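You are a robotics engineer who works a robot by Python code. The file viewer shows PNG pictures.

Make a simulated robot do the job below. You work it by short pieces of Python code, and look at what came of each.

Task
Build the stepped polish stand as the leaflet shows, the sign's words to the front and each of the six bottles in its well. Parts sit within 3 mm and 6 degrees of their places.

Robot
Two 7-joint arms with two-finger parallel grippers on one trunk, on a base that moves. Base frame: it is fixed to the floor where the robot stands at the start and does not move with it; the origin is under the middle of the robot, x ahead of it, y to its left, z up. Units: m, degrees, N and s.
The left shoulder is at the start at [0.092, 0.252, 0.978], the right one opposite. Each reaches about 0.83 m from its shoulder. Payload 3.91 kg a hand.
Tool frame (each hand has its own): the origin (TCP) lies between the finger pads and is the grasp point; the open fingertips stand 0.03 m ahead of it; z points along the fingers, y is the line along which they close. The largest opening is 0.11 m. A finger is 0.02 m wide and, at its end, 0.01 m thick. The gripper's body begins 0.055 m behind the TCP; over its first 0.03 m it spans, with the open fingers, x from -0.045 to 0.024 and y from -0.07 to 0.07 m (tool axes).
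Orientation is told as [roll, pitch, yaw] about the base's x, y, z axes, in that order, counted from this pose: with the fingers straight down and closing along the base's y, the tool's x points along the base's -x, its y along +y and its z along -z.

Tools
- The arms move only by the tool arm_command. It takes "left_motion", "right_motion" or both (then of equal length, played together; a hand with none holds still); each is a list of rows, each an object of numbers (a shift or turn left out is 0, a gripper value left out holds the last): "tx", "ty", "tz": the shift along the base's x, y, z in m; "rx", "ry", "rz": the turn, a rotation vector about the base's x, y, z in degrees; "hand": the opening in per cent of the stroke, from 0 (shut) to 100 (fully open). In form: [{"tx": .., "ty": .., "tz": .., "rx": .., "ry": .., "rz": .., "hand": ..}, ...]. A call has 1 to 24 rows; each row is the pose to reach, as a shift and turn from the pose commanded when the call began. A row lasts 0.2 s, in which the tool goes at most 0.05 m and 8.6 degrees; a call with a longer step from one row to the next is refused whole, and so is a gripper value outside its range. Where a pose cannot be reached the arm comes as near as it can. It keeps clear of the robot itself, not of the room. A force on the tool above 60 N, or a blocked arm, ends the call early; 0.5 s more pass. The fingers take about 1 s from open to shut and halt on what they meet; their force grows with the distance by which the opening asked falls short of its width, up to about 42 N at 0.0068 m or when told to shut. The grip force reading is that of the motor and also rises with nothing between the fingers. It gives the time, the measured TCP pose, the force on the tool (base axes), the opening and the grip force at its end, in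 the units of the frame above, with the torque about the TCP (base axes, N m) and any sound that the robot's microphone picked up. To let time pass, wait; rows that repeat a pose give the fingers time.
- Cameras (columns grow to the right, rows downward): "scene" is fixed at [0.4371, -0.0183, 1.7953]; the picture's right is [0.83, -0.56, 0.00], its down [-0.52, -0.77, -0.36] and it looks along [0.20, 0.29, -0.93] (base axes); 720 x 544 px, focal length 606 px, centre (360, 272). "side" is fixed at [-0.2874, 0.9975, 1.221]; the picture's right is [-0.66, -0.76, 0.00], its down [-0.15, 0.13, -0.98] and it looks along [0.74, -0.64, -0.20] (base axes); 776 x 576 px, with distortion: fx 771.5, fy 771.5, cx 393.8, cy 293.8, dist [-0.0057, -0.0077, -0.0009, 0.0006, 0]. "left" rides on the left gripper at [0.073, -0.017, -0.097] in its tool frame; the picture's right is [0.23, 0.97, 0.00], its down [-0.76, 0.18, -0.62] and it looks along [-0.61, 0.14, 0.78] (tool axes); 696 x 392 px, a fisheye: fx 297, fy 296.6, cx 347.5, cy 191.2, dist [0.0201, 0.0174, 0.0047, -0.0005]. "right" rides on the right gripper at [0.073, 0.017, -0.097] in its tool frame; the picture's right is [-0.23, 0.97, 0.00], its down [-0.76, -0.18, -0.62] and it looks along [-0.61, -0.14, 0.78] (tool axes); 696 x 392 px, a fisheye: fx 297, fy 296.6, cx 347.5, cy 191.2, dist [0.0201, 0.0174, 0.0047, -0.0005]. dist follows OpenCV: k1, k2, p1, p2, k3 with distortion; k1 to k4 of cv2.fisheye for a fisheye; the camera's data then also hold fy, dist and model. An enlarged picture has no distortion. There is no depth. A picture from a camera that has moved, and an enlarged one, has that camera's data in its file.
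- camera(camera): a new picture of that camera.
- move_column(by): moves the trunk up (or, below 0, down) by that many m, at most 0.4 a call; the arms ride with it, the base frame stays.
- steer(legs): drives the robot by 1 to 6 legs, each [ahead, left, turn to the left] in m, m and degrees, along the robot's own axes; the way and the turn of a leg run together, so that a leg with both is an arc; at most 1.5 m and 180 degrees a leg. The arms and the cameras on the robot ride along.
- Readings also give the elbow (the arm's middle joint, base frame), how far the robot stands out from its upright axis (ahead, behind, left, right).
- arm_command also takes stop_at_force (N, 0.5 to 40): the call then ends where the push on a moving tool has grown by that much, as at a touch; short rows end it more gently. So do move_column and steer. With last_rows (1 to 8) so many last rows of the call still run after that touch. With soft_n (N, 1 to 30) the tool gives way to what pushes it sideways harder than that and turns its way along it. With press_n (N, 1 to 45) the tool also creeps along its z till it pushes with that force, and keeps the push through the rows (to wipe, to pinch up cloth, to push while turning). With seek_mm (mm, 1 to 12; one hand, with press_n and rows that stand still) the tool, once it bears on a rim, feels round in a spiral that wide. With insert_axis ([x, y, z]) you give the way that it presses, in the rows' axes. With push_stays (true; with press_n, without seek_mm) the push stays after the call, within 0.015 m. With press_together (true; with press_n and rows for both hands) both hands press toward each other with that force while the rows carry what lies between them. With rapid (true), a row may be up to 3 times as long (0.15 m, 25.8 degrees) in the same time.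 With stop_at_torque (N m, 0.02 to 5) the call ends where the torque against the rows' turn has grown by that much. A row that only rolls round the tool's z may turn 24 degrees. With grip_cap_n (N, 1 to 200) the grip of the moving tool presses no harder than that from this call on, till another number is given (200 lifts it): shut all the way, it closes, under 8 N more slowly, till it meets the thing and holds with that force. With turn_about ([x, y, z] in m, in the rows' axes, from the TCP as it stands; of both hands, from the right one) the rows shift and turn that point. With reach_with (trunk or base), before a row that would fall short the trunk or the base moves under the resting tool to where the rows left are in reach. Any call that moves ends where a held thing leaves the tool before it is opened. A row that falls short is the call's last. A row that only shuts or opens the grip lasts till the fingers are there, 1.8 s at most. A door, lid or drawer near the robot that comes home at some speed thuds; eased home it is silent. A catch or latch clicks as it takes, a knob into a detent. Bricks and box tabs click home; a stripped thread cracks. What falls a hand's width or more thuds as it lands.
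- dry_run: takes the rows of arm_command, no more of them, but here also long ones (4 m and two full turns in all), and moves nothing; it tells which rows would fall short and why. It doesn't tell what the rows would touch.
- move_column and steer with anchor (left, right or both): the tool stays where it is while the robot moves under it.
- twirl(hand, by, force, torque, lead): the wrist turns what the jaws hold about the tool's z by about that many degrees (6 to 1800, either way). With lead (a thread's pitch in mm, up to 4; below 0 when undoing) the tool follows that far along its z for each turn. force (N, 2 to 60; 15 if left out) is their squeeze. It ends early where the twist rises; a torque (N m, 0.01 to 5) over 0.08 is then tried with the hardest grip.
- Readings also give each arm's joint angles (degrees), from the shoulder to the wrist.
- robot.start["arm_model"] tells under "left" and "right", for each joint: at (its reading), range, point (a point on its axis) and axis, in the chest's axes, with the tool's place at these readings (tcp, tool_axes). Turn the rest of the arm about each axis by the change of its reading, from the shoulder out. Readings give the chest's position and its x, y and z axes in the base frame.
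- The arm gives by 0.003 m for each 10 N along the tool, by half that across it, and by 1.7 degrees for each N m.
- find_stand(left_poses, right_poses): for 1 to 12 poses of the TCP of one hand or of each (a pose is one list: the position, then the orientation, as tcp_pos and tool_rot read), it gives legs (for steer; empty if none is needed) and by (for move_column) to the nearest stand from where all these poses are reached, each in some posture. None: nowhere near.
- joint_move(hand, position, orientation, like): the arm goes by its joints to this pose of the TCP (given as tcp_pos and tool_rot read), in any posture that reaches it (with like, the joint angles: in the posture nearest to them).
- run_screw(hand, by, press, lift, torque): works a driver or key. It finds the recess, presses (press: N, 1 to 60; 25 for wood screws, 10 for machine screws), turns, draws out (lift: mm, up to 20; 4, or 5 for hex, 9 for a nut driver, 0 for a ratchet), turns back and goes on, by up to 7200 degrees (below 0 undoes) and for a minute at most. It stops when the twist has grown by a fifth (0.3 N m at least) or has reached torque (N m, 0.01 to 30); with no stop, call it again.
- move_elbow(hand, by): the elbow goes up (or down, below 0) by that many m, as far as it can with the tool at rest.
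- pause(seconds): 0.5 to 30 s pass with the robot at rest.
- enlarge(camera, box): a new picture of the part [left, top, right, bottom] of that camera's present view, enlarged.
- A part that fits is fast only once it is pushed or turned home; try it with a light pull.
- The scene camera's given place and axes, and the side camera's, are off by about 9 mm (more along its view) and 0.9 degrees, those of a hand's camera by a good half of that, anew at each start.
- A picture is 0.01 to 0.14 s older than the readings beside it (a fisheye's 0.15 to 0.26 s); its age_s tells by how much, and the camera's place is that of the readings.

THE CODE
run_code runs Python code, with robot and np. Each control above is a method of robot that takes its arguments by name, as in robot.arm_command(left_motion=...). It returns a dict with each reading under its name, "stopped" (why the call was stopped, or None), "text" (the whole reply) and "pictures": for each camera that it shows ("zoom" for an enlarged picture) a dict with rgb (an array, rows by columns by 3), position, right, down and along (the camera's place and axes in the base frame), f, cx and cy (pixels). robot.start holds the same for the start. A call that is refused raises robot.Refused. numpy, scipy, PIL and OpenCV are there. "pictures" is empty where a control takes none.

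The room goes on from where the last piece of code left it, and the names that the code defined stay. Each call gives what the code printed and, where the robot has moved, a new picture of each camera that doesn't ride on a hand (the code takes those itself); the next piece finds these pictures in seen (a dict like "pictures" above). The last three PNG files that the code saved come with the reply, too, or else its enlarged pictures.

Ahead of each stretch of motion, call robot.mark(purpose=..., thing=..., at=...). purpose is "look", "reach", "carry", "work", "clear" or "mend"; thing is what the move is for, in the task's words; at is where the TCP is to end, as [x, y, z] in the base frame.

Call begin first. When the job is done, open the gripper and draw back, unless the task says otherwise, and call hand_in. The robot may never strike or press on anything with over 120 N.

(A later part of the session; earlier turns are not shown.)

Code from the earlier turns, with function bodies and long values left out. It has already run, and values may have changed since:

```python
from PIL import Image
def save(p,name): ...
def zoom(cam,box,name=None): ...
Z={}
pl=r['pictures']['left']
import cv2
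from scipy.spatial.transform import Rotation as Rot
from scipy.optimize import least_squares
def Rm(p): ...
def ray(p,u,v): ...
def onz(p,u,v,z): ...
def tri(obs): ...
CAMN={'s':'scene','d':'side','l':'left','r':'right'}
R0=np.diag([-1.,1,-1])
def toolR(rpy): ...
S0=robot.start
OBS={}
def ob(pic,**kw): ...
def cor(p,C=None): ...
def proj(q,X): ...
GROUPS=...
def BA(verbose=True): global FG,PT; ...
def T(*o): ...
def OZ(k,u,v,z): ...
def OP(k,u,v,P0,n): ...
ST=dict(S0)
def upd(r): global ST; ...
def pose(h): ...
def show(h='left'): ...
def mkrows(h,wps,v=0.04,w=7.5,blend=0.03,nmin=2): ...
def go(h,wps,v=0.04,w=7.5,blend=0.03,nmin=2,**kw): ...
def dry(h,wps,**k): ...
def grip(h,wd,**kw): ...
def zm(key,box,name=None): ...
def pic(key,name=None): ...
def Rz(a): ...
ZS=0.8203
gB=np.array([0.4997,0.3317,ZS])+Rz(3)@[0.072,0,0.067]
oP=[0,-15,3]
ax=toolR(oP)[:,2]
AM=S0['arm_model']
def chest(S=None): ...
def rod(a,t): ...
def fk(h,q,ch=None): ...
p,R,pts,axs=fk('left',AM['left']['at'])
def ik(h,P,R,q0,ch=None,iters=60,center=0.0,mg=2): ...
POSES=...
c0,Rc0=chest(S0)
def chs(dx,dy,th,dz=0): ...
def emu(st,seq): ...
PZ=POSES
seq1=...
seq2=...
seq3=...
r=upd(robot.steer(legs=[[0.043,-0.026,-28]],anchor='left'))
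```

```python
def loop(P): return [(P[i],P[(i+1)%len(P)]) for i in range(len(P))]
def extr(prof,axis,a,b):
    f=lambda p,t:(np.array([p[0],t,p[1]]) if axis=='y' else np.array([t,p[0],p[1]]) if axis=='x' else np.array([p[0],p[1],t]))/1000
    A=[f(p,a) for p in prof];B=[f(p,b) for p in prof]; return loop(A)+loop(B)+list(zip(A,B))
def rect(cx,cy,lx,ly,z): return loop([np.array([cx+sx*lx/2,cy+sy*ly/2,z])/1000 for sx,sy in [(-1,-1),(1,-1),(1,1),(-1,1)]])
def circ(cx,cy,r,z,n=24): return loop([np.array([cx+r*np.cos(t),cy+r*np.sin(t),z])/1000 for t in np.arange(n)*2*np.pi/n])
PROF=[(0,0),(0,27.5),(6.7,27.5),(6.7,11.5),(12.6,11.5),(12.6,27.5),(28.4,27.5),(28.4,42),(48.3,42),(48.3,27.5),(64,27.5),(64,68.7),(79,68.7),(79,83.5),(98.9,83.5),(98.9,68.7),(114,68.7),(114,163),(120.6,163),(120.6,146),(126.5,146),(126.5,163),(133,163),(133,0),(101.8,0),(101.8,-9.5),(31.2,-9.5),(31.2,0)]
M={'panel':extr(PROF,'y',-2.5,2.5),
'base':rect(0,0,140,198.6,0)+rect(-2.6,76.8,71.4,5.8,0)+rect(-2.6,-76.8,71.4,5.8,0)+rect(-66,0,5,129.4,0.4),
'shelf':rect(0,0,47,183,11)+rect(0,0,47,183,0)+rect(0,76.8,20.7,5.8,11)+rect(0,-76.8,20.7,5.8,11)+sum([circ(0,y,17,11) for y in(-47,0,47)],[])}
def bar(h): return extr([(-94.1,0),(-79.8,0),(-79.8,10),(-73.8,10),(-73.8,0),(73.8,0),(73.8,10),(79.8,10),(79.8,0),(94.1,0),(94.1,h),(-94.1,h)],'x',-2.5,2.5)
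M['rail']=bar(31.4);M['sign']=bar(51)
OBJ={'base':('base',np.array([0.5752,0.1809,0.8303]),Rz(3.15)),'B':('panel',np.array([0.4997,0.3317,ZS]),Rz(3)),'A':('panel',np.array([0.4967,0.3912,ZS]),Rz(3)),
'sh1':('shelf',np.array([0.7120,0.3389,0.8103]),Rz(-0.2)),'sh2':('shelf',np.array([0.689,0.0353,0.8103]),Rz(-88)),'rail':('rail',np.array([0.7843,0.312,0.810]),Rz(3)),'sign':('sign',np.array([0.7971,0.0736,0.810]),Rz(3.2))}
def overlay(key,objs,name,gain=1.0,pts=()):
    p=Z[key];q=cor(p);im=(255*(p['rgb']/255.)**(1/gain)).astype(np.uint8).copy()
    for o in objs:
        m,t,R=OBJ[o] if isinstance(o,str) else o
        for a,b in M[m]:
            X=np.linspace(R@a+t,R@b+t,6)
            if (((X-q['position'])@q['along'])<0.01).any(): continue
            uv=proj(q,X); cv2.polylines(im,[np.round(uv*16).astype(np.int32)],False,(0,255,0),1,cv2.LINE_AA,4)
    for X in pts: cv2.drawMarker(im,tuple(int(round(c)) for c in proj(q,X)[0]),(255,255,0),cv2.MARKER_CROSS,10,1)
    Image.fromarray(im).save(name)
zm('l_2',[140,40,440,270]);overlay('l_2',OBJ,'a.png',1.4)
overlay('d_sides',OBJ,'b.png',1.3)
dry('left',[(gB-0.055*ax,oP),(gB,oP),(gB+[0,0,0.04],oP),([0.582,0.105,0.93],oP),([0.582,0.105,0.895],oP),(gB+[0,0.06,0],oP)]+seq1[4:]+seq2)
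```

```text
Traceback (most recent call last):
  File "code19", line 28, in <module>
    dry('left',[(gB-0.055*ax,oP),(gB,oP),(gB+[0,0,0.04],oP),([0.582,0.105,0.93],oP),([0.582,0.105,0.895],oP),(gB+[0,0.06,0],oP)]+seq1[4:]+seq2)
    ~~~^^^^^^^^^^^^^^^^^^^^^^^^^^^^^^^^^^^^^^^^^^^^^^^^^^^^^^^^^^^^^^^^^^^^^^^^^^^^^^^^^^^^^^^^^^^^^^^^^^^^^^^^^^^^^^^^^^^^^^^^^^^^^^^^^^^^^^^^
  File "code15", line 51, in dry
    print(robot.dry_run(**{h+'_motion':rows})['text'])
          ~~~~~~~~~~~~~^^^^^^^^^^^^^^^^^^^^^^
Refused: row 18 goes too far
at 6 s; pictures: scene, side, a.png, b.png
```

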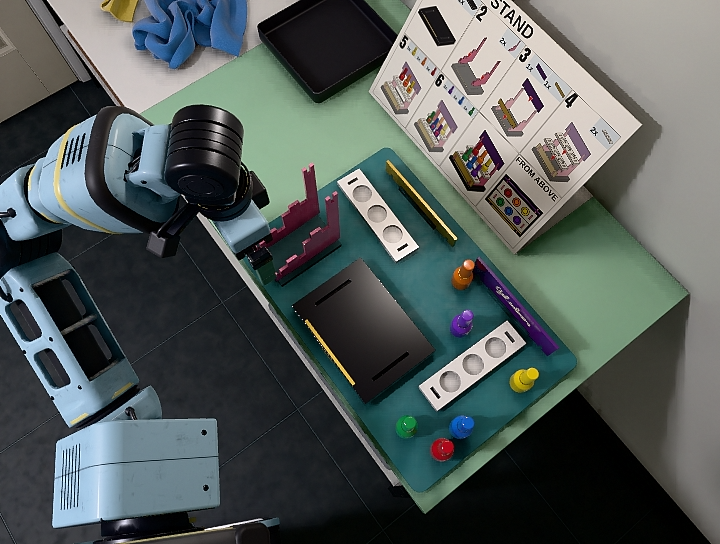

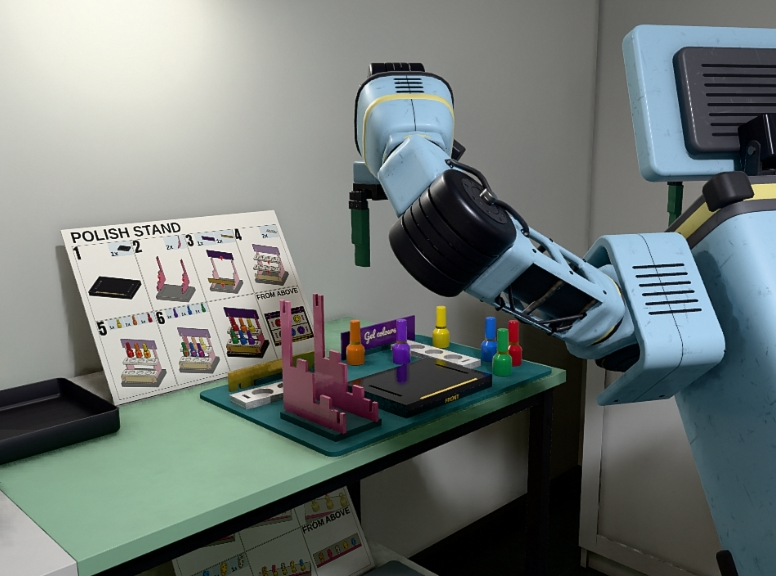

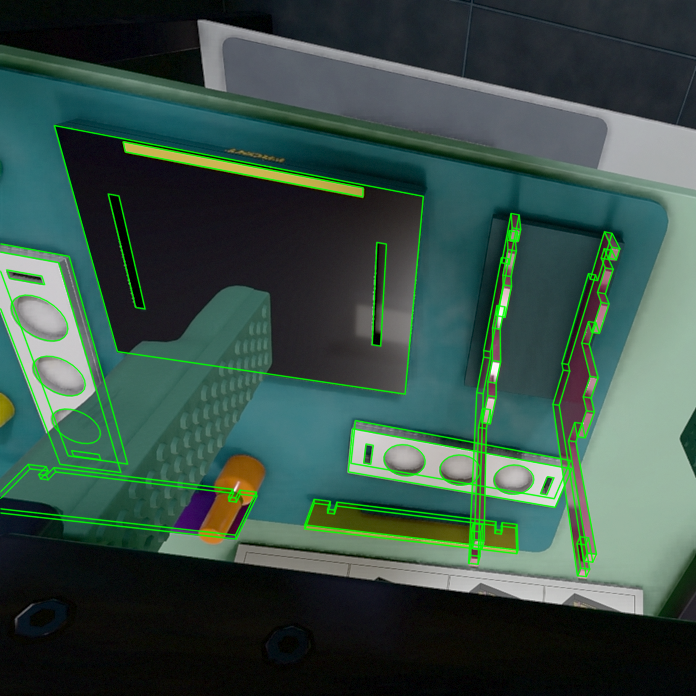

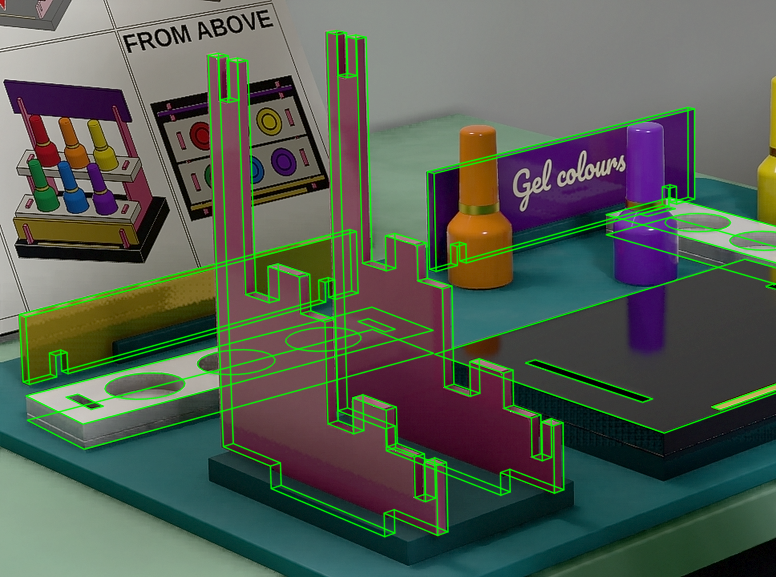

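```python
dry('left',[(gB-0.055*ax,oP),(gB,oP),(gB+[0,0,0.04],oP),([0.582,0.105,0.93],oP),([0.582,0.105,0.895],oP),(gB+[0,0.06,0],oP)]+seq1[4:])
def mark(p,t,at): robot.mark(purpose=p,thing=t,at=[float(x) for x in at])
mark('reach','first side panel',gB)
go('left',[(gB-0.11*ax,oP,0.04),(gB-0.06*ax,oP,0.03)],v=0.035)
def around(key,X,rad,name=None):
    cam=CAMN[key[0]]; f=pic(key[0]+'_tmp'); uv=proj(cor(f),X); lo=uv.min(0)-rad; hi=uv.max(0)+rad
    H,W=f['rgb'].shape[:2]
    return zm(key,[max(lo[0],0),max(lo[1],0),min(hi[0],W),min(hi[1],H)],name)
def W(o,*p):
    m,t,R=OBJ[o] if isinstance(o,str) else o
    return np.array(p,float)/1000@R.T+t
pic('l_3');overlay('l_3',OBJ,'a.png',1.3)
around('l_4',W('B',(0,0,0),(100,0,83),(0,60,0)),20);overlay('l_4',OBJ,'b.png',1.3)
around('d_4',W('B',(0,0,0),(133,60,230)),20);overlay('d_4',[],'c.png',1.3)
```

```text
left hand would fall short: row 8, 9 (row 8: joint 1, 6 at its end (1 is at the shoulder); short by 0.046 m and 0.0 degrees; another posture of the arm reaches the last pose; with reach_with the robot looks for a place from which the rows are in reach)
t 7.5 stop: None | pos [0.5558, 0.3332, 0.9482] rot [-0.1, -14.9, 2.9] F [0.5, 0.4, 0.8] T [-0.05, 0.01, -0.01] w 0.0316 gf 0.0 q [93.5, 127.7, -45.0, 121.6, 107.9, -81.0, 32.7] elb [0.227, 0.4575, 1.102]
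    {"left joints allow a turn about the tool's z of": [210.0, -150.0]}
at 8 s; pictures: scene, side, a.png, b.png, c.png
```

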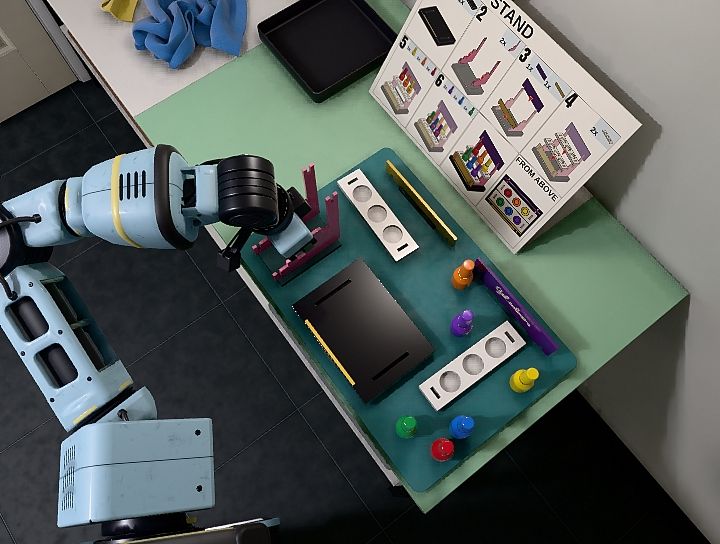

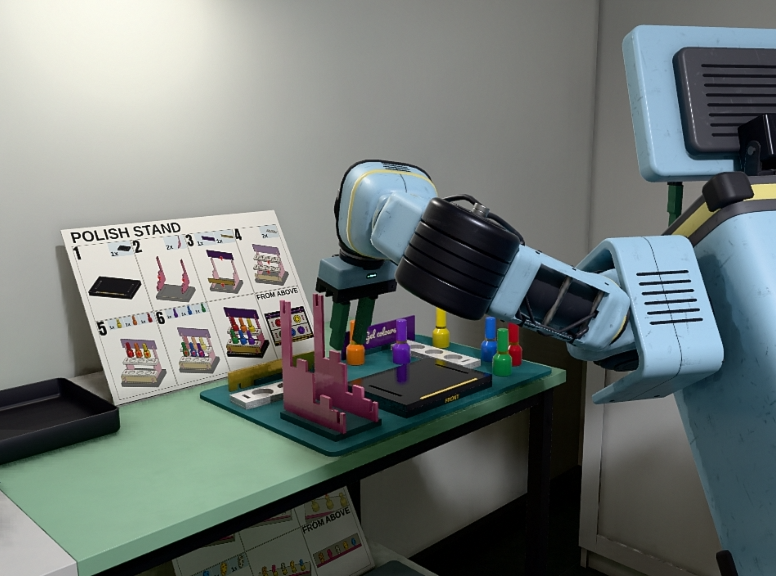

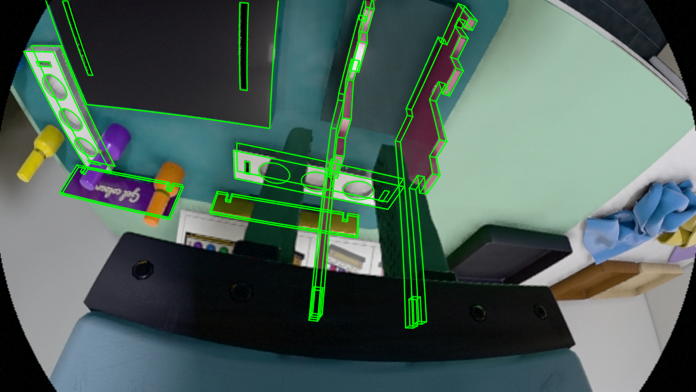

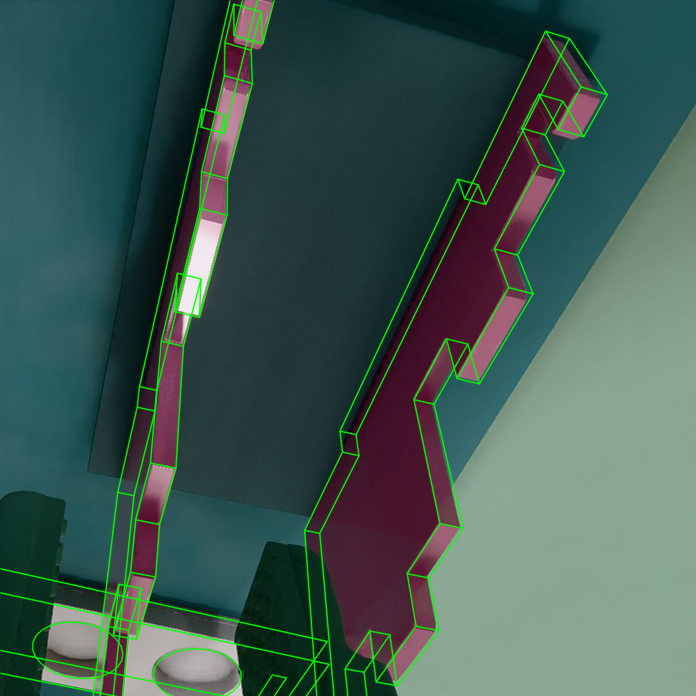

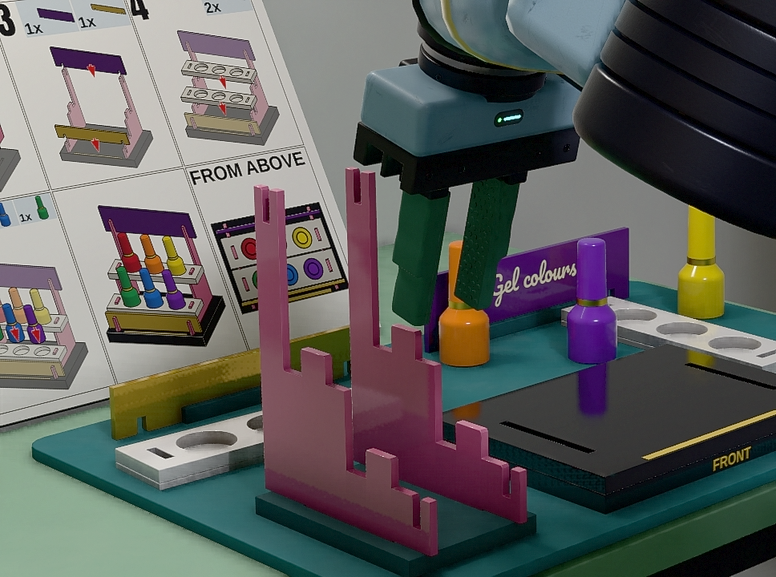

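```python
around('l_5',np.array([PT['bBL'],PT['s1FR'],PT['s1BR'],W('base',(-38,77,0))[0]]),15);overlay('l_5',[],'a.png',1.3)
around('l_6',np.array([PT['bBR'],PT['s2FR'],PT['s2FL'],PT['cY'],PT['cO']]),10);overlay('l_6',[],'b.png',1.3)
p,R=pose('left');around('s_5',np.array([p+R@[0,0,-0.08]]),55);overlay('s_5',[],'c.png',1.8)
```

```text
at 8 s; pictures: a.png, b.png, c.png
```

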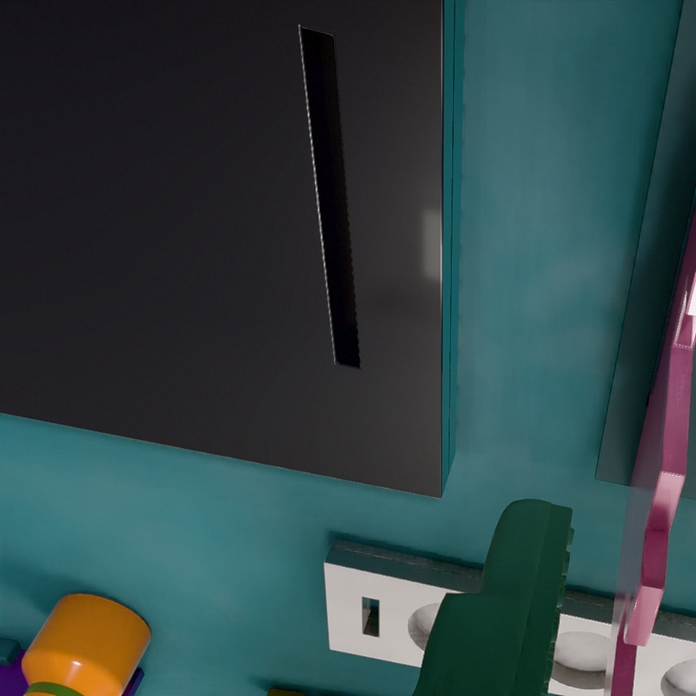

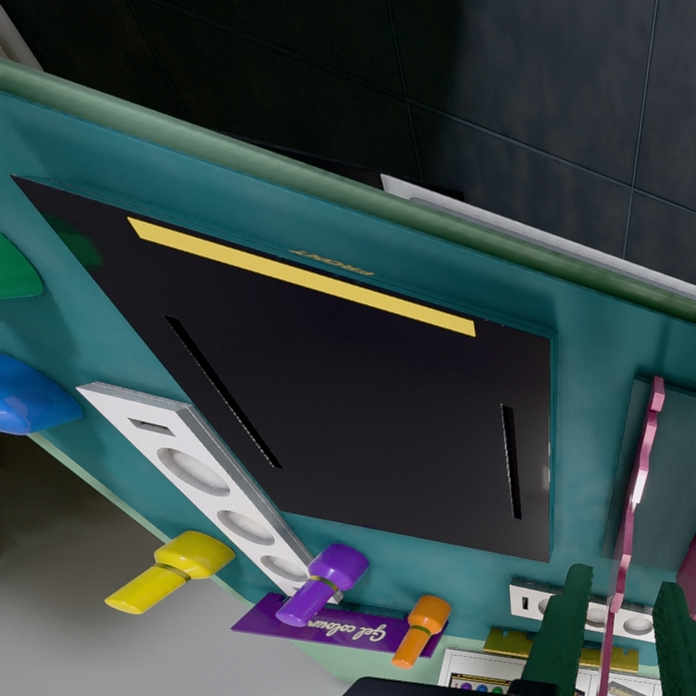

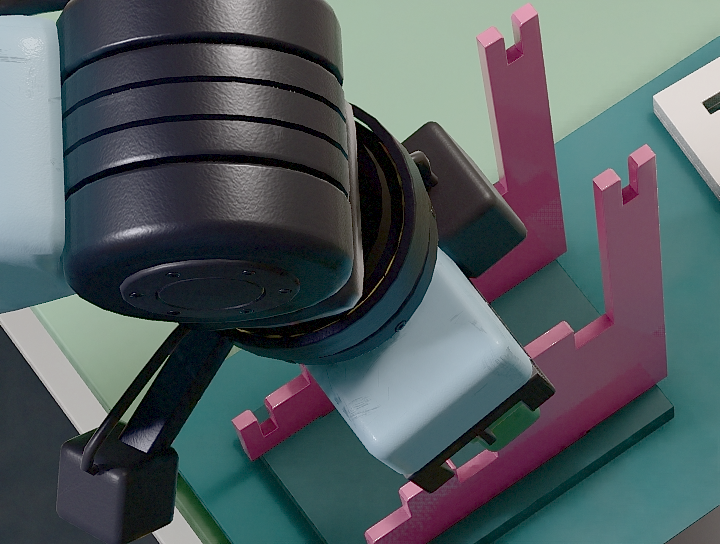

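```python
ob('l_5',bBL=(441,497),s1FR=(324,562),s1BR=(329,650),kLFR=(299,26),kLFL=(334,35),kLBR=(335,363),kLBL=(360,368))
ob('l_6',bFR=(9,174),bFL=(551,338),bBL=(549,561),bBR=(281,511),tFR=(126,216),tBR=(140,237),tFL=(474,322),tBL=(476,337),s2FR=(77,388),s2FL=(176,412),cY=(124,606),cP=(291,618),cO=(402,663),s1FR=(510,584),s1BR=(512,615))
ob('s_base',kLFL=(199,187),kLFR=(204,195),kLBL=(312,108),kLBR=(317,116))
ob('l_base',kLFR=(574,341),kLFL=(590,343),kLBR=(565,505),kLBL=(580,506))
GROUPS['base']+=['kLFL','kLFR','kLBL','kLBR']
BA()
```

```text
scene [-4.7252 16.479  10.0237] [-0.6085  0.1588 -0.5603] sd [2.5911 2.0282 1.0012] [0.1178 0.1605 0.0818]
side [ 7.1053 -3.1975  7.0395] [-0.3593  0.2462  0.4603] sd [1.611  1.8115 1.2449] [0.0748 0.0812 0.0491]
left [-0.03   -3.4366  1.8897] [-0.166   0.6534  0.5413] sd [0.2068 0.6482 0.5997] [0.0779 0.047  0.0694]
right [-1.1746 -1.0594 -7.4918] [-0.1741 -0.4251 -0.1276] sd [0.3209 0.6592 0.7878] [0.1054 0.0845 0.083 ]
fg [-0.0001  0.0008 -0.0005] cost 60.02497280254239
  res s2FL d_base [-1.5467 -1.3342]
  res cG l_bot [0.8055 2.2856]
  res cR l_bot [1.5993 1.2805]
  res cP l_6 [-0.5789  2.0566]
  res cY l_bot [-0.747   2.2942]
  res finger('left', -1, -1) l_f1 [ 0.0603 -6.1939]
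  res finger('left', -1, 1) l_f2 [-1.7841  1.5022]
  res finger('left', -1, -1) d_lf [ 0.317  -3.8558]
bFL [0.5    0.2763 0.829 ] [0.4961 0.3193 0.899 ]
bFR [0.5118 0.0771 0.8289] [0.5479 0.4467 0.8991]
bBL [0.6405 0.2845 0.829 ] [0.7056 0.2898 0.9073]
bBR [0.6523 0.0855 0.8289] [0.7083 0.439  0.8792]
tFL [0.5039 0.242  0.8293] [0.5021 0.324  0.9002]
tBL [0.5089 0.2423 0.8293] [0.5072 0.3171 0.8999]
tFR [0.5111 0.1121 0.8292] [0.5354 0.4268 0.8978]
tBR [0.5162 0.1122 0.8291] [0.5382 0.4185 0.8962]
s2FL [0.5985 0.0549 0.8196] [0.6257 0.4181 0.8728]
s2FR [0.6007 0.008  0.8198] [0.6299 0.453  0.862 ]
s2BL [0.782 0.062 0.82 ] [0.9299 0.5989 0.8839]
cG [0.5456 0.0137 0.8863] [0.6717 0.5164 0.8548]
cR [ 0.5704 -0.0433  0.8864] [0.7188 0.5775 0.8567]
cB [ 0.6152 -0.0329  0.8863] [0.7806 0.5964 0.8558]
cO [0.7637 0.1612 0.8862] [1.0042 0.6164 0.8557]
cP [0.7125 0.0959 0.8862] [0.9905 0.7665 0.8612]
cY [ 0.7384 -0.0296  0.8862] [0.9933 0.7954 0.8556]
s2BR [0.7838 0.0147 0.8199] [0.9929 0.6869 0.8945]
s1FL [0.6891 0.432  0.8198] [0.7969 0.4505 0.8697]
s1BL [0.7366 0.432  0.8199] [0.8251 0.4386 0.861 ]
s1FR [0.6896 0.248  0.8199] [0.7435 0.3359 0.8609]
s1BR [0.7367 0.2479 0.8201] [0.8322 0.3671 0.8598]
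pBf [0.6179 0.3387 0.9828] [0.5423 0.3123 0.7732]
pBb [0.6312 0.3393 0.9828] [0.5631 0.3196 0.7699]
pAf [0.6144 0.3986 0.9829] [0.5576 0.337  0.7725]
pAb [0.6277 0.3993 0.9829] [0.5702 0.3407 0.767 ]
kLFR [0.5336 0.2525 0.8293] [0.5033 0.2633 0.9248]
kLFL [0.5333 0.2586 0.8291] [0.4998 0.2504 0.9179]
kLBR [0.6047 0.2565 0.8292] [0.6328 0.2813 0.9076]
kLBL [0.6044 0.2625 0.829 ] [0.6376 0.2816 0.9123]
at 8 s; pictures: none, as the robot has not moved
```

```python
PROF=[(0,0),(0,27.7),(6.7,27.7),(6.7,11.6),(12.7,11.6),(12.7,27.7),(28.5,27.7),(28.5,42.3),(48.5,42.3),(48.5,27.7),(64.3,27.7),(64.3,69),(79.4,69),(79.4,83.9),(99.4,83.9),(99.4,69),(114.6,69),(114.6,163.9),(121.2,163.9),(121.2,146.8),(127.2,146.8),(127.2,163.9),(133.8,163.9),(133.8,0),(102,0),(102,-9.5),(31.8,-9.5),(31.8,0)]
M['panel']=extr(PROF,'y',-2.5,2.5)
M['base']=rect(0,0,140.8,199.5,0)+rect(-2.8,77,71.2,6,0)+rect(-2.8,-77,71.2,6,0)+rect(-66.2,0,5,130,0.4)
M['shelf']=rect(0,0,47.2,184,11)+rect(0,0,47.2,184,0)+rect(0,77,21,6,11)+rect(0,-77,21,6,11)+sum([circ(0,y,17,11) for y in(-47.2,0,47.2)],[])
def bar(h): return extr([(-94.6,0),(-80,0),(-80,10),(-74,10),(-74,0),(74,0),(74,10),(80,10),(80,0),(94.6,0),(94.6,h),(-94.6,h)],'x',-2.5,2.5)
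M['rail']=bar(31.5);M['sign']=bar(51.3)
def rpy(R): return Rot.from_matrix(R).as_euler('xyz',degrees=True)
def fitobj(o,obs,free='xyzw',extra=None,store=True):
    m,t,R=OBJ[o]; idx=['xyzuvw'.index(c) for c in free]; Q={k:cor(Z[k]) for k,_,_ in obs}
    def un(x):
        d=np.zeros(6);d[idx]=x; return t+d[:3],Rot.from_rotvec(d[3:]).as_matrix()@R
    def res(x):
        t2,R2=un(x); r=np.concatenate([proj(Q[k],R2@np.array(p)/1000+t2)[0]-uv for k,p,uv in obs])
        return r if extra is None else np.r_[r,extra(t2,R2)]
    s=least_squares(res,np.zeros(len(idx)),x_scale=0.001,loss='soft_l1',f_scale=1.5); t2,R2=un(s.x)
    sd=np.sqrt(np.diag(np.linalg.pinv(s.jac.T@s.jac)))
    print(o,t2,np.round(rpy(R2),2),'sd',np.round(sd*1000,2),'res',np.round(s.fun,1))
    if store: OBJ[o]=(m,t2,R2)
    return t2,R2
def fromPT(o,d):
    obs=[(k,p,uv) for n,p in d.items() for k,uv in OBS[n].items()]; return obs
BASEP={'bFL':(-70.4,99.75,0),'bFR':(-70.4,-99.75,0),'bBL':(70.4,99.75,0),'bBR':(70.4,-99.75,0),'kLFL':(-38.4,80,0),'kLFR':(-38.4,74,0),'kLBL':(32.8,80,0),'kLBR':(32.8,74,0)}
fitobj('base',fromPT('base',BASEP))
fitobj('B',fromPT('B',{'pBf':(117.9,0,163.9),'pBb':(130.5,0,163.9)})+[('l_sides',(3.35,0,27.7),(371,104)),('d_sides',(3.35,0,27.7),(551,422)),('d_sides',(0,2.5,0),(553,492)),('l_4',(64.3,0,69),(163,467)),('l_4',(79.4,0,83.9),(143,577))])
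fitobj('A',fromPT('A',{'pAf':(117.9,0,163.9),'pAb':(130.5,0,163.9)})+[('l_sides',(3.35,0,27.7),(533,134)),('d_sides',(3.35,0,27.7),(434,461)),('d_sides',(0,2.5,0),(436,534)),('l_4',(64.3,0,69),(449,524))])
for s in '12': fitobj('sh'+s,fromPT('',dict(zip([f's{s}FL',f's{s}BL',f's{s}FR',f's{s}BR'],[(-23.6,92,11),(23.6,92,11),(-23.6,-92,11),(23.6,-92,11)] if s=='1' else [(-23.6,-92,11),(-23.6,92,11),(23.6,-92,11),(23.6,92,11)]))))
gB=W('B',(72,0,67))[0]; oP=[0,-15,rpy(OBJ['B'][2])[2]]; print(gB,oP)
go('left',[(gB,oP,0.02)],v=0.02)
around('l_7',W('B',(0,0,0),(100,0,83),(0,0,28)),30);overlay('l_7',['B'],'a.png',1.4)
```

```text
base [0.5763 0.1808 0.8288] [0.   0.   3.33] sd [0.09 0.08 0.14 0.81] res [-0.1 -0.4 -0.   0.4 -0.3  0.6  0.7 -0.  -1.6  1.4 -1.7 -0.8 -0.4 -0.3  0.2  0.  -0.   1.3 -0.5 -0.8 -1.2  0.2  0.1 -0.  -0.2  0.4 -0.2  1.9 -0.
  0.4 -0.5 -0.8  0.1  1.4 -0.4 -0.2 -1.  -0.3 -0.4 -0.6  0.2  0.2 -0.5  0.2  1.  -0.5  2.   1.2 -0.1 -0.5  0.7  0.5 -1.4  0.7 -0.5 -0.3  0.9  0.2
  0.5  1.4  0.7 -1.4]
B [0.5006 0.3318 0.8189] [0.   0.   3.27] sd [0.21 0.24 0.22 2.66] res [-0.4  0.9  1.2 -0.1 -0.3 -0.9 -0.1 -1.2 -0.6  0.2  0.2 -0.4 -0.9  4.5 -0.1 -1.  -0.  -0.   0.6 -0.3  0.6 -2.1]
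A [0.497  0.3917 0.819 ] [0.   0.   3.28] sd [0.21 0.28 0.2  2.85] res [-0.8  1.1  0.2 -0.5  0.2  0.6 -0.1 -1.2 -0.8  0.5  0.9  0.8 -0.7  2.5  0.5 -0.1  0.8  0.7  2.   1.3]
sh1 [0.713 0.34  0.809] [0.   0.   0.09] sd [0.2  0.13 0.18 1.62] res [ 0.4 -0.5  0.2 -0.7 -0.7 -0.2 -0.5  0.1  0.   0.1  0.1  1.1 -0.6 -0.5  0.7  0.2 -0.3  0.8  0.5 -0.3  0.2  0.3  1.3 -1.1 -0.4 -1.1]
sh2 [0.6915 0.0349 0.8086] [  0.     0.   -87.84] sd [0.16 0.18 0.23 1.92] res [-2.1 -1.4 -0.2  0.   0.2 -0.8  1.2  0.3 -1.  -0.8 -0.5  1.2  1.  -0.7  0.9  1.3 -0.1 -0.3 -0.2  0.4 -0.2 -0.4 -0.7 -0.7  0.7 -0.6]
[0.5725 0.3359 0.8859] [0, -15, np.float64(3.2669023827055885)]
t 9.2 stop: None | pos [0.5733, 0.3369, 0.8836] rot [-0.1, -14.7, 3.2] F [0.2, 0.1, 0.0] T [0.01, -0.01, 0.03] w 0.0197 gf 0.0 q [92.0, 125.1, -54.8, 122.9, 100.7, -71.6, 34.8] elb [0.2447, 0.4614, 1.09]
    {"left joints allow a turn about the tool's z of": [200.0, -140.0]}
at 9 s; pictures: scene, side, a.png
```

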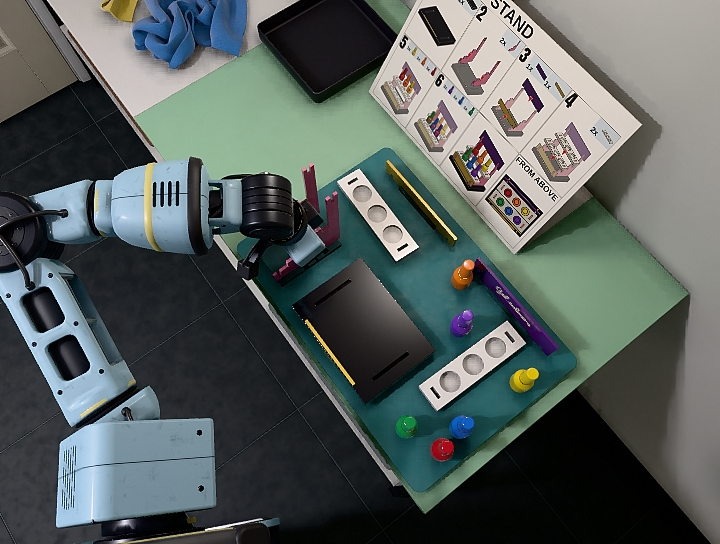

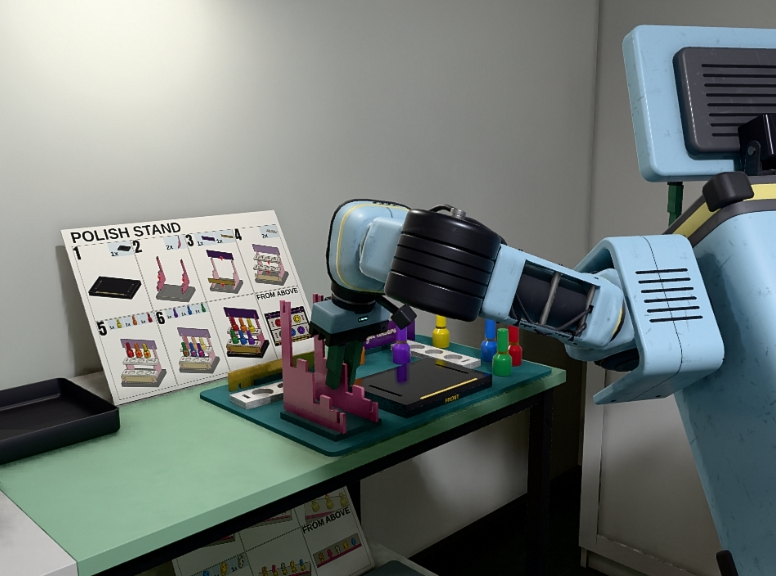

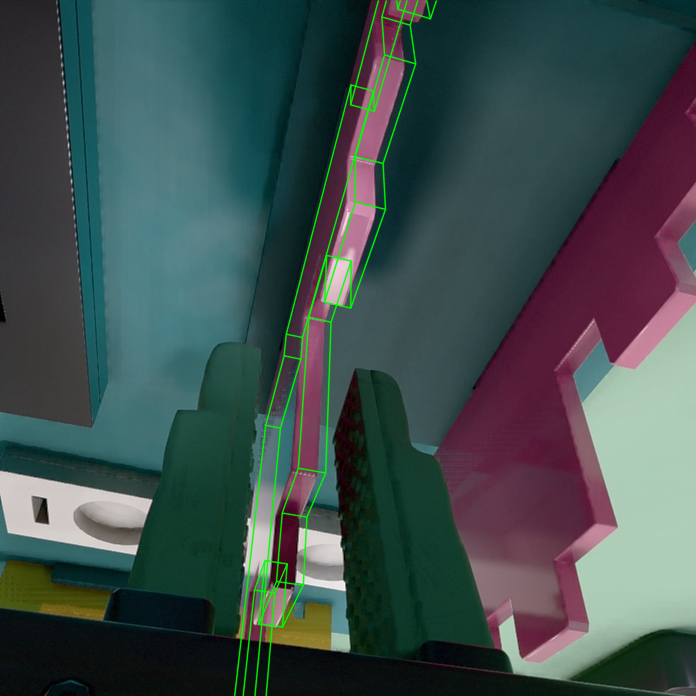

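```python
Tp0=np.array(S0['left_tcp_pos']);TR0=toolR(S0['left_tool_rot'])
HC_t=TR0.T@(np.array(pl['position'])-Tp0); HC_R=TR0.T@Rm(pl).T; print(HC_t,HC_R)
def tcp_from(p):
    R=Rm(p).T@np.linalg.inv(HC_R);U,_,Vt=np.linalg.svd(R);R=U@Vt; return np.array(p['position'])-R@HC_t,R
for k in ['l_full','l_2','l_3','l_4','l_5','l_6','l_7']:
    p,R=tcp_from(Z[k]);print(k,p,rpy(R@R0),Z[k]['st']['left_tcp_pos'],Z[k]['st']['left_tool_rot'])
print(robot.camera(camera='left')['taken'])
```

```text
[ 0.072  -0.0169 -0.0968] [[ 0.2296 -0.761  -0.6067]
 [ 0.9733  0.1795  0.1432]
 [ 0.     -0.6234  0.782 ]]
l_full [0.4763 0.3138 1.0795] [-0.2187  0.0751  0.7384] [0.4772, 0.3142, 1.0788] [-0.1, 0.0, 0.9]
l_2 [0.4763 0.3138 1.0795] [-0.2187  0.0751  0.7384] [0.4772, 0.3142, 1.0788] [-0.1, 0.0, 0.9]
l_3 [0.5536 0.3343 0.9481] [ -0.1052 -14.9038   2.7409] [0.5558, 0.3332, 0.9482] [-0.1, -14.9, 2.9]
l_4 [0.5536 0.3343 0.9481] [ -0.1052 -14.9038   2.7409] [0.5558, 0.3332, 0.9482] [-0.1, -14.9, 2.9]
l_5 [0.5536 0.3343 0.9481] [ -0.1052 -14.9038   2.7409] [0.5558, 0.3332, 0.9482] [-0.1, -14.9, 2.9]
l_6 [0.5536 0.3343 0.9481] [ -0.1052 -14.9038   2.7409] [0.5558, 0.3332, 0.9482] [-0.1, -14.9, 2.9]
l_7 [0.5729 0.3353 0.8837] [ -0.0832 -14.8156   3.1021] [0.5733, 0.3369, 0.8836] [-0.1, -14.7, 3.2]
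at 9 s; pictures: none, as the robot has not moved
```

```python
HC_t=np.array([0.073,-0.017,-0.097])
grip('left',0)
zm('l_8',[200,0,480,260]);overlay('l_8',[],'a.png',1.4)
print(tcp_from(Z['l_8']))
zm('d_8',[250,285,410,445]);overlay('d_8',['B'],'b.png',1.3)
```

```text
t 9.7 stop: None | pos [0.5732, 0.3366, 0.8833] rot [0.5, -15.1, 3.1] F [0.3, 0.8, 0.8] T [0.03, 0.02, -0.02] w 0.0041 gf 42.0 q [91.8, 125.2, -54.7, 123.3, 100.2, -71.4, 35.1] elb [0.2447, 0.4614, 1.09]
    {'left_mean force': [-0.16, -0.01, 0.01], 'right_mean force': [-0.34, -0.1, 0.09], "left joints allow a turn about the tool's z of": [200.0, -140.0]}
(array([0.5718, 0.3355, 0.8838]), array([[-0.9641, -0.0518,  0.2605],
       [-0.0487,  0.9986,  0.0183],
       [-0.2611,  0.0049, -0.9653]]))
at 10 s; pictures: scene, side, a.png, b.png
```

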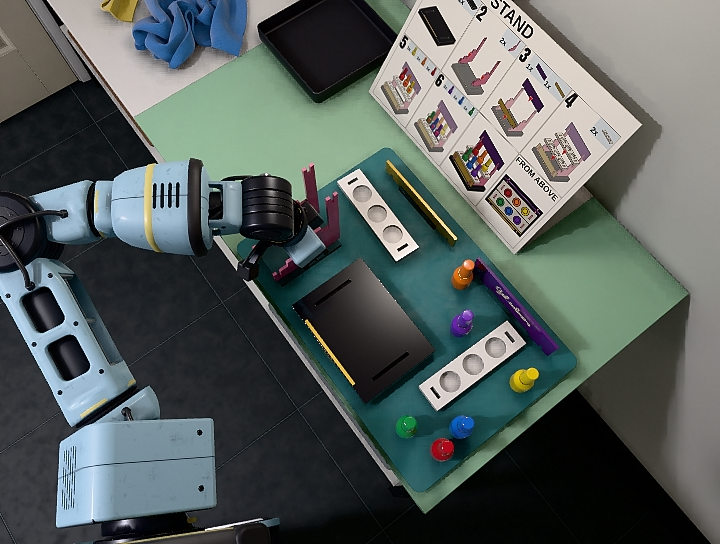

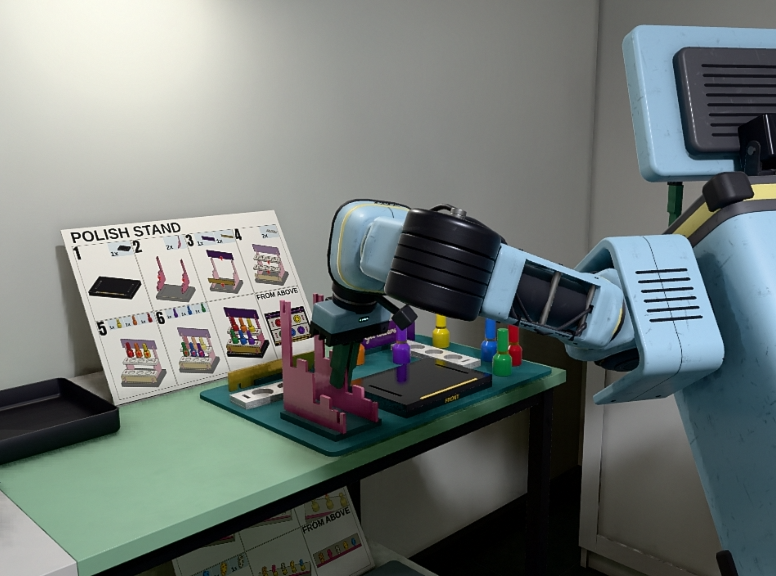

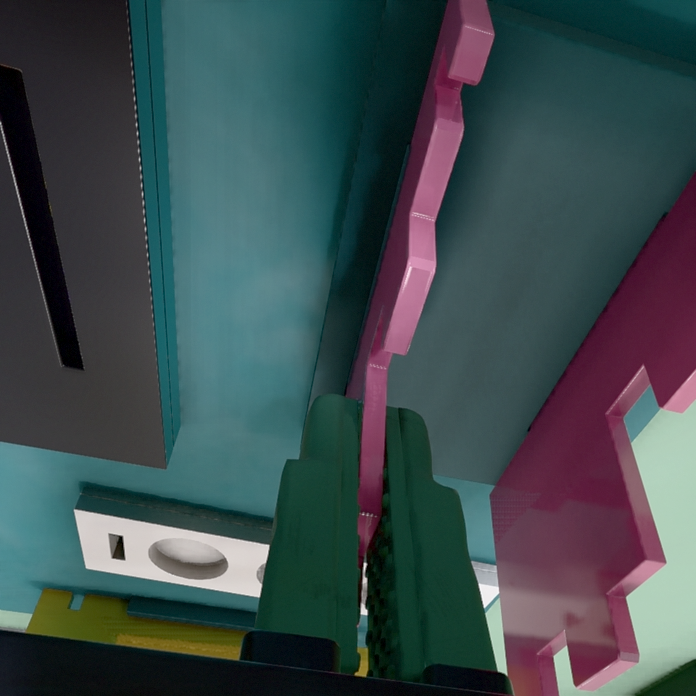

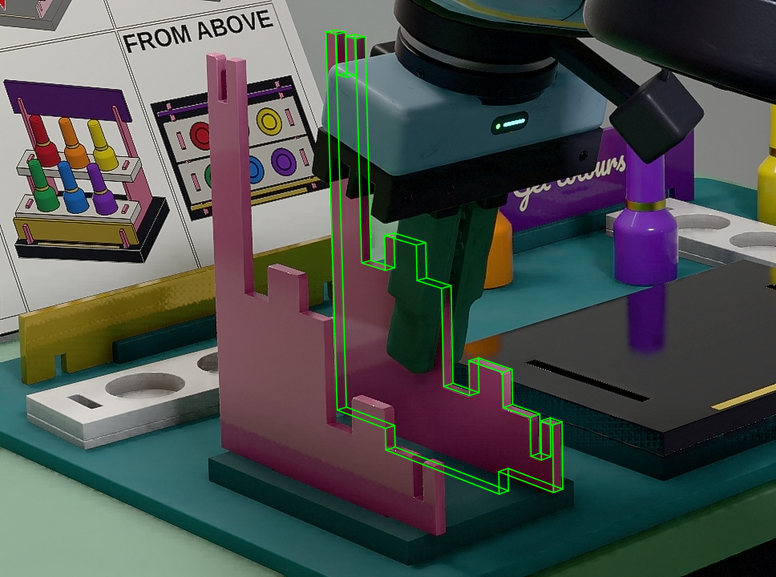

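```python
M['panel']=extr(PROF,'y',-2.1,2.1)
CMD=[np.array([0.5729,0.3363,0.8839]),toolR([0.1,-14.95,3.1])]
def pose(h='left'): return CMD[0].copy(),CMD[1].copy()
def blendpose(p,R,a):
    CMD[0]=CMD[0]+a*(p-CMD[0]); CMD[1]=Rot.from_rotvec(a*Rot.from_matrix(R@CMD[1].T).as_rotvec()).as_matrix()@CMD[1]
def readpose():
    p1,R1=np.array(ST['left_tcp_pos']),toolR(ST['left_tool_rot']); p2,R2=tcp_from(robot.camera(camera='left')['pictures']['left'])
    return (p1+p2)/2,Rot.from_matrix([R1,R2]).mean().as_matrix()
def run(rows,free=True,**kw):
    r=upd(robot.arm_command(left_motion=rows,**kw)); l=rows[-1]
    CMD[0]=CMD[0]+[l.get(k,0) for k in('tx','ty','tz')]; CMD[1]=Rot.from_rotvec([l.get(k,0) for k in('rx','ry','rz')],degrees=True).as_matrix()@CMD[1]
    p,R=readpose(); show('left')
    print('   read-cmd mm',np.round((p-CMD[0])*1000,1),'deg',np.round(Rot.from_matrix(R@CMD[1].T).as_rotvec(degrees=True),2))
    if r['stopped']: print(r['text'][:400]); CMD[0][2]=p[2]
    elif free: blendpose(p,R,0.2)
    return r
def go(wps,v=0.04,w=7.5,blend=0.03,nmin=2,free=True,hold=0,**kw):
    rows=mkrows('left',wps,v,w,blend,nmin); rows+=[rows[-1]]*hold; assert len(rows)<=24,len(rows)
    return run(rows,free,**kw)
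def show(h='left'):
    print('t',ST['t'],'stop:',ST['stopped'],'| pos',ST[h+'_tcp_pos'],'rot',ST[h+'_tool_rot'],'F',ST[h+'_force'],'T',ST[h+'_torque'],'w',ST[h+'_gripper_width'],'gf',ST[h+'_finger_force'],'q',ST[h+'_joint angles'],'elb',ST[h+'_elbow'])
    ex={k:v for k,v in ST.items() if k not in S0 and not k.startswith('right') and 'allow' not in k}
    if ex: print('   ',ex)
HELD={}
def attach(o):
    m,t,R=OBJ[o];p,Rt=pose(); HELD[o]=(Rt.T@(t-p),Rt.T@R); print('in hand',HELD[o][0],np.round(rpy(HELD[o][1]@R0),2))
def sync(o):
    p,Rt=pose(); OBJ[o]=(OBJ[o][0],p+Rt@HELD[o][0],Rt@HELD[o][1])
def tcp_for(o,t,R):
    Rt=R@HELD[o][1].T; return t-Rt@HELD[o][0],Rt
def snap_plate(o,axis):
    # a gripped plate lies in the tool's y=0 plane
    t,R=HELD[o]; t=t.copy();t[1]=0; n=R[:,axis]; tgt=np.array([0,np.sign(n[1]),0]); c=np.cross(n,tgt)
    HELD[o]=(t,Rot.from_rotvec(c).as_matrix()@R)
attach('B'); snap_plate('B',1)
tB=W('base',(-2.8-66.9,-77,0))[0]; pI,RI=tcp_for('B',tB,OBJ['base'][2]); print(pI,rpy(RI@R0))
mark('carry','first side panel',pI)
p,R=pose()
go([(p+[0,0,0.042],R),(pI+[0,0,0.032],RI),(pI+[0,0,0.014],RI)],v=0.03,blend=0.022,hold=1)
sync('B')
around('l_9',W('B',(0,0,0),(105,0,-14),(0,0,28),(130,-25,-14),(130,25,-14)),15);overlay('l_9',[],'a.png',1.8);overlay('l_9',['B','base'],'b.png',1.8)
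around('d_9',W('B',(0,0,-14),(134,0,30),(66,30,-14)),12);overlay('d_9',[],'c.png',1.6)
```

```text
in hand [ 0.0867 -0.0006  0.0441] [ 0.06 14.95 -0.15]
[0.5835 0.1041 0.8938] [  0.     -14.9501   3.3294]
t 12.9 stop: None | pos [0.5826, 0.1046, 0.9089] rot [0.1, -14.9, 3.8] F [-0.2, 0.2, -0.8] T [-0.02, 0.0, 0.0] w 0.0041 gf 41.8 q [27.5, 117.9, 19.9, 129.6, 102.2, -75.9, 78.1] elb [0.41, 0.3832, 1.1355]
   read-cmd mm [-0.9  0.6  1.1] deg [0.07 0.06 0.42]
at 13 s; pictures: scene, side, a.png, b.png, c.png
```

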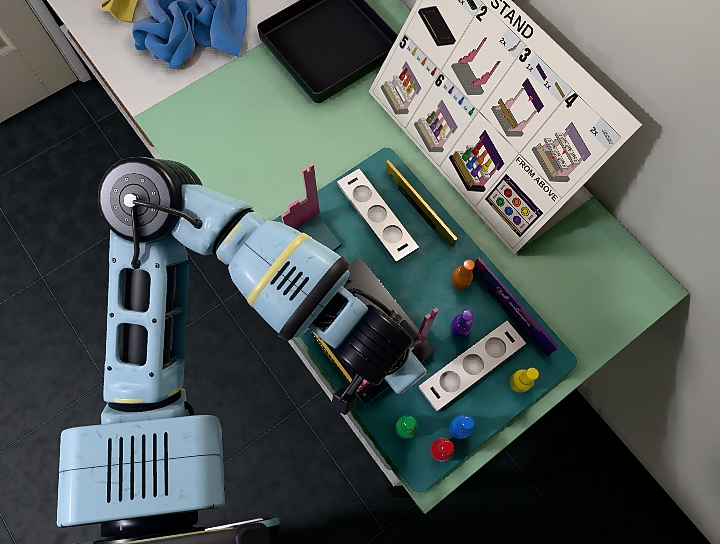

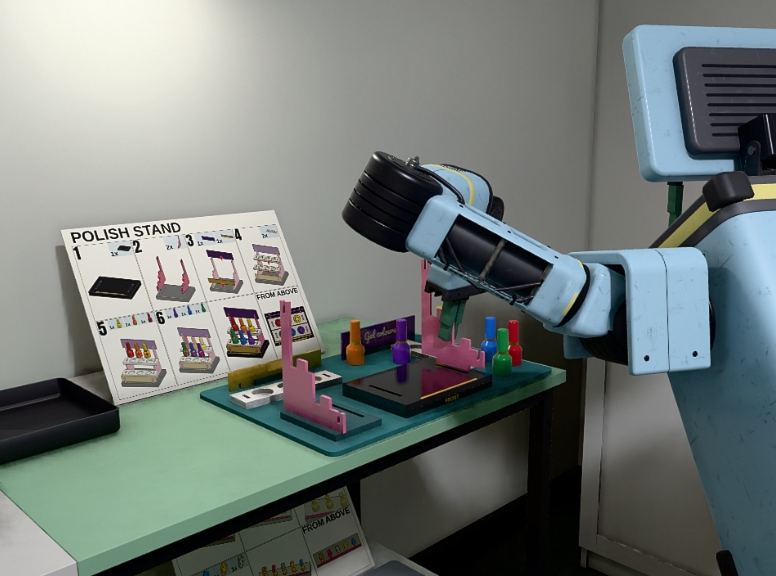

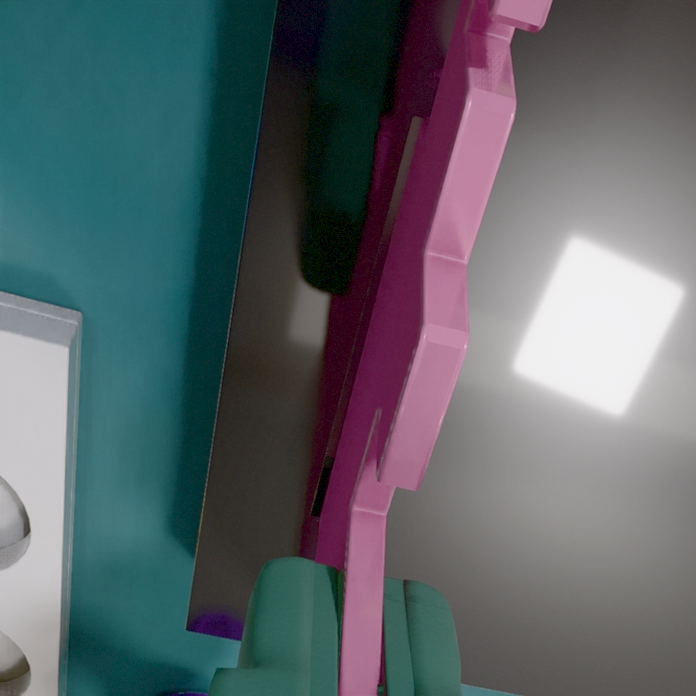

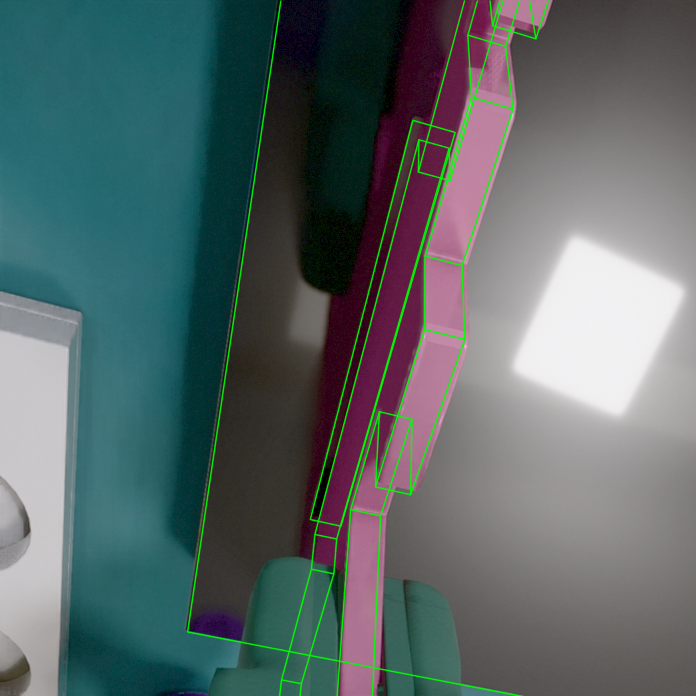

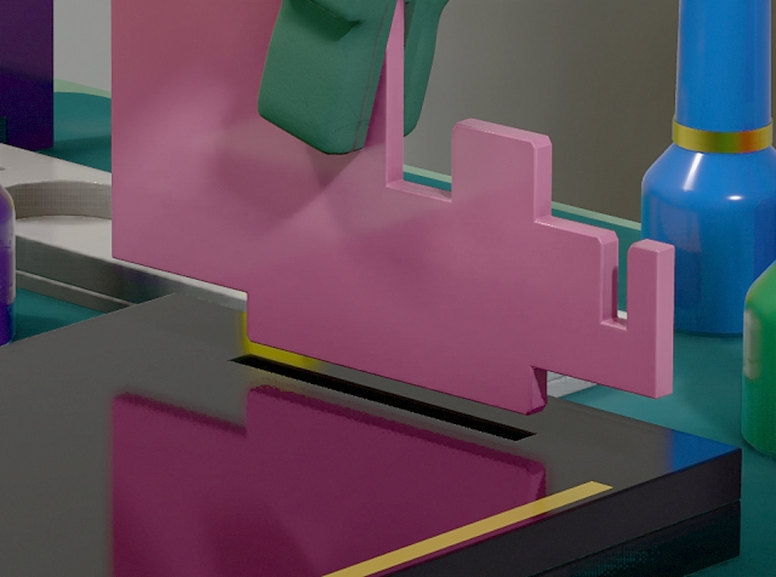

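```python
OBJ['b_d']=OBJ['base'];OBJ['B_d']=OBJ['B']
fitobj('b_d',[('d_9',(32.8,-74,0),(228,360)),('d_9',(32.8,-80,0),(247,355)),('d_9',(-38.4,-74,0),(518,440)),('d_9',(-38.4,-80,0),(537,433.5)),('d_9',(-70.4,-99.75,0),(741,448)),('d_9',(70.4,-99.75,0),(177,292))],'xy')
fitobj('B_d',[('d_9',(0,2.1,0),(656,398)),('d_9',(133.8,2.1,0),(112,257)),('d_9',(64.3,2.1,27.7),(386,187)),('d_9',(0,-2.1,0),(672,393))],'xzv')
def L(o,X): m,t,R=OBJ[o]; return (np.array(X)-t)@R*1000
m,t,R=OBJ['B_d']
for uv in [(247,292),(532,367),(253,344),(526,414),(247,337)]: print(uv,L('B_d',OP('d_9',*uv,W('B_d',(0,2.1,0))[0],R[:,1])))
print('panel in base (side)',L('b_d',t))
OBJ['b_l']=OBJ['base'];OBJ['B_l']=OBJ['B']
around('l_10',W('B',(25,0,-14),(105,0,-14)),12);overlay('l_10',[],'a.png',2.2)
zm('l_11',[130,0,620,200]);overlay('l_11',[],'b.png',1.6)
```

```text
b_d [0.576  0.1813 0.8288] [0.   0.   3.33] sd [0.21 0.22] res [ 1.5  0.2  3.6 -1.6 -2.6  1.1 -0.5  0.4 -0.6 -0.3 -0.   0.3]
B_d [0.5107 0.0999 0.8438] [0.05 0.52 3.41] sd [0.18 0.14 1.97] res [-0.5  0.3  3.5  0.7  0.5 -1.8 -1.9  0.2]
(247, 292) [99.3852  2.1    -0.0166]
(532, 367) [28.9066  2.1    -0.161 ]
(253, 344) [ 97.8617   2.1    -10.0191]
(526, 414) [30.2529  2.1    -9.4433]
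(247, 337) [99.4026  2.1    -8.9467]
panel in base (side) [-69.9012 -77.4555  14.934 ]
at 13 s; pictures: a.png, b.png
```

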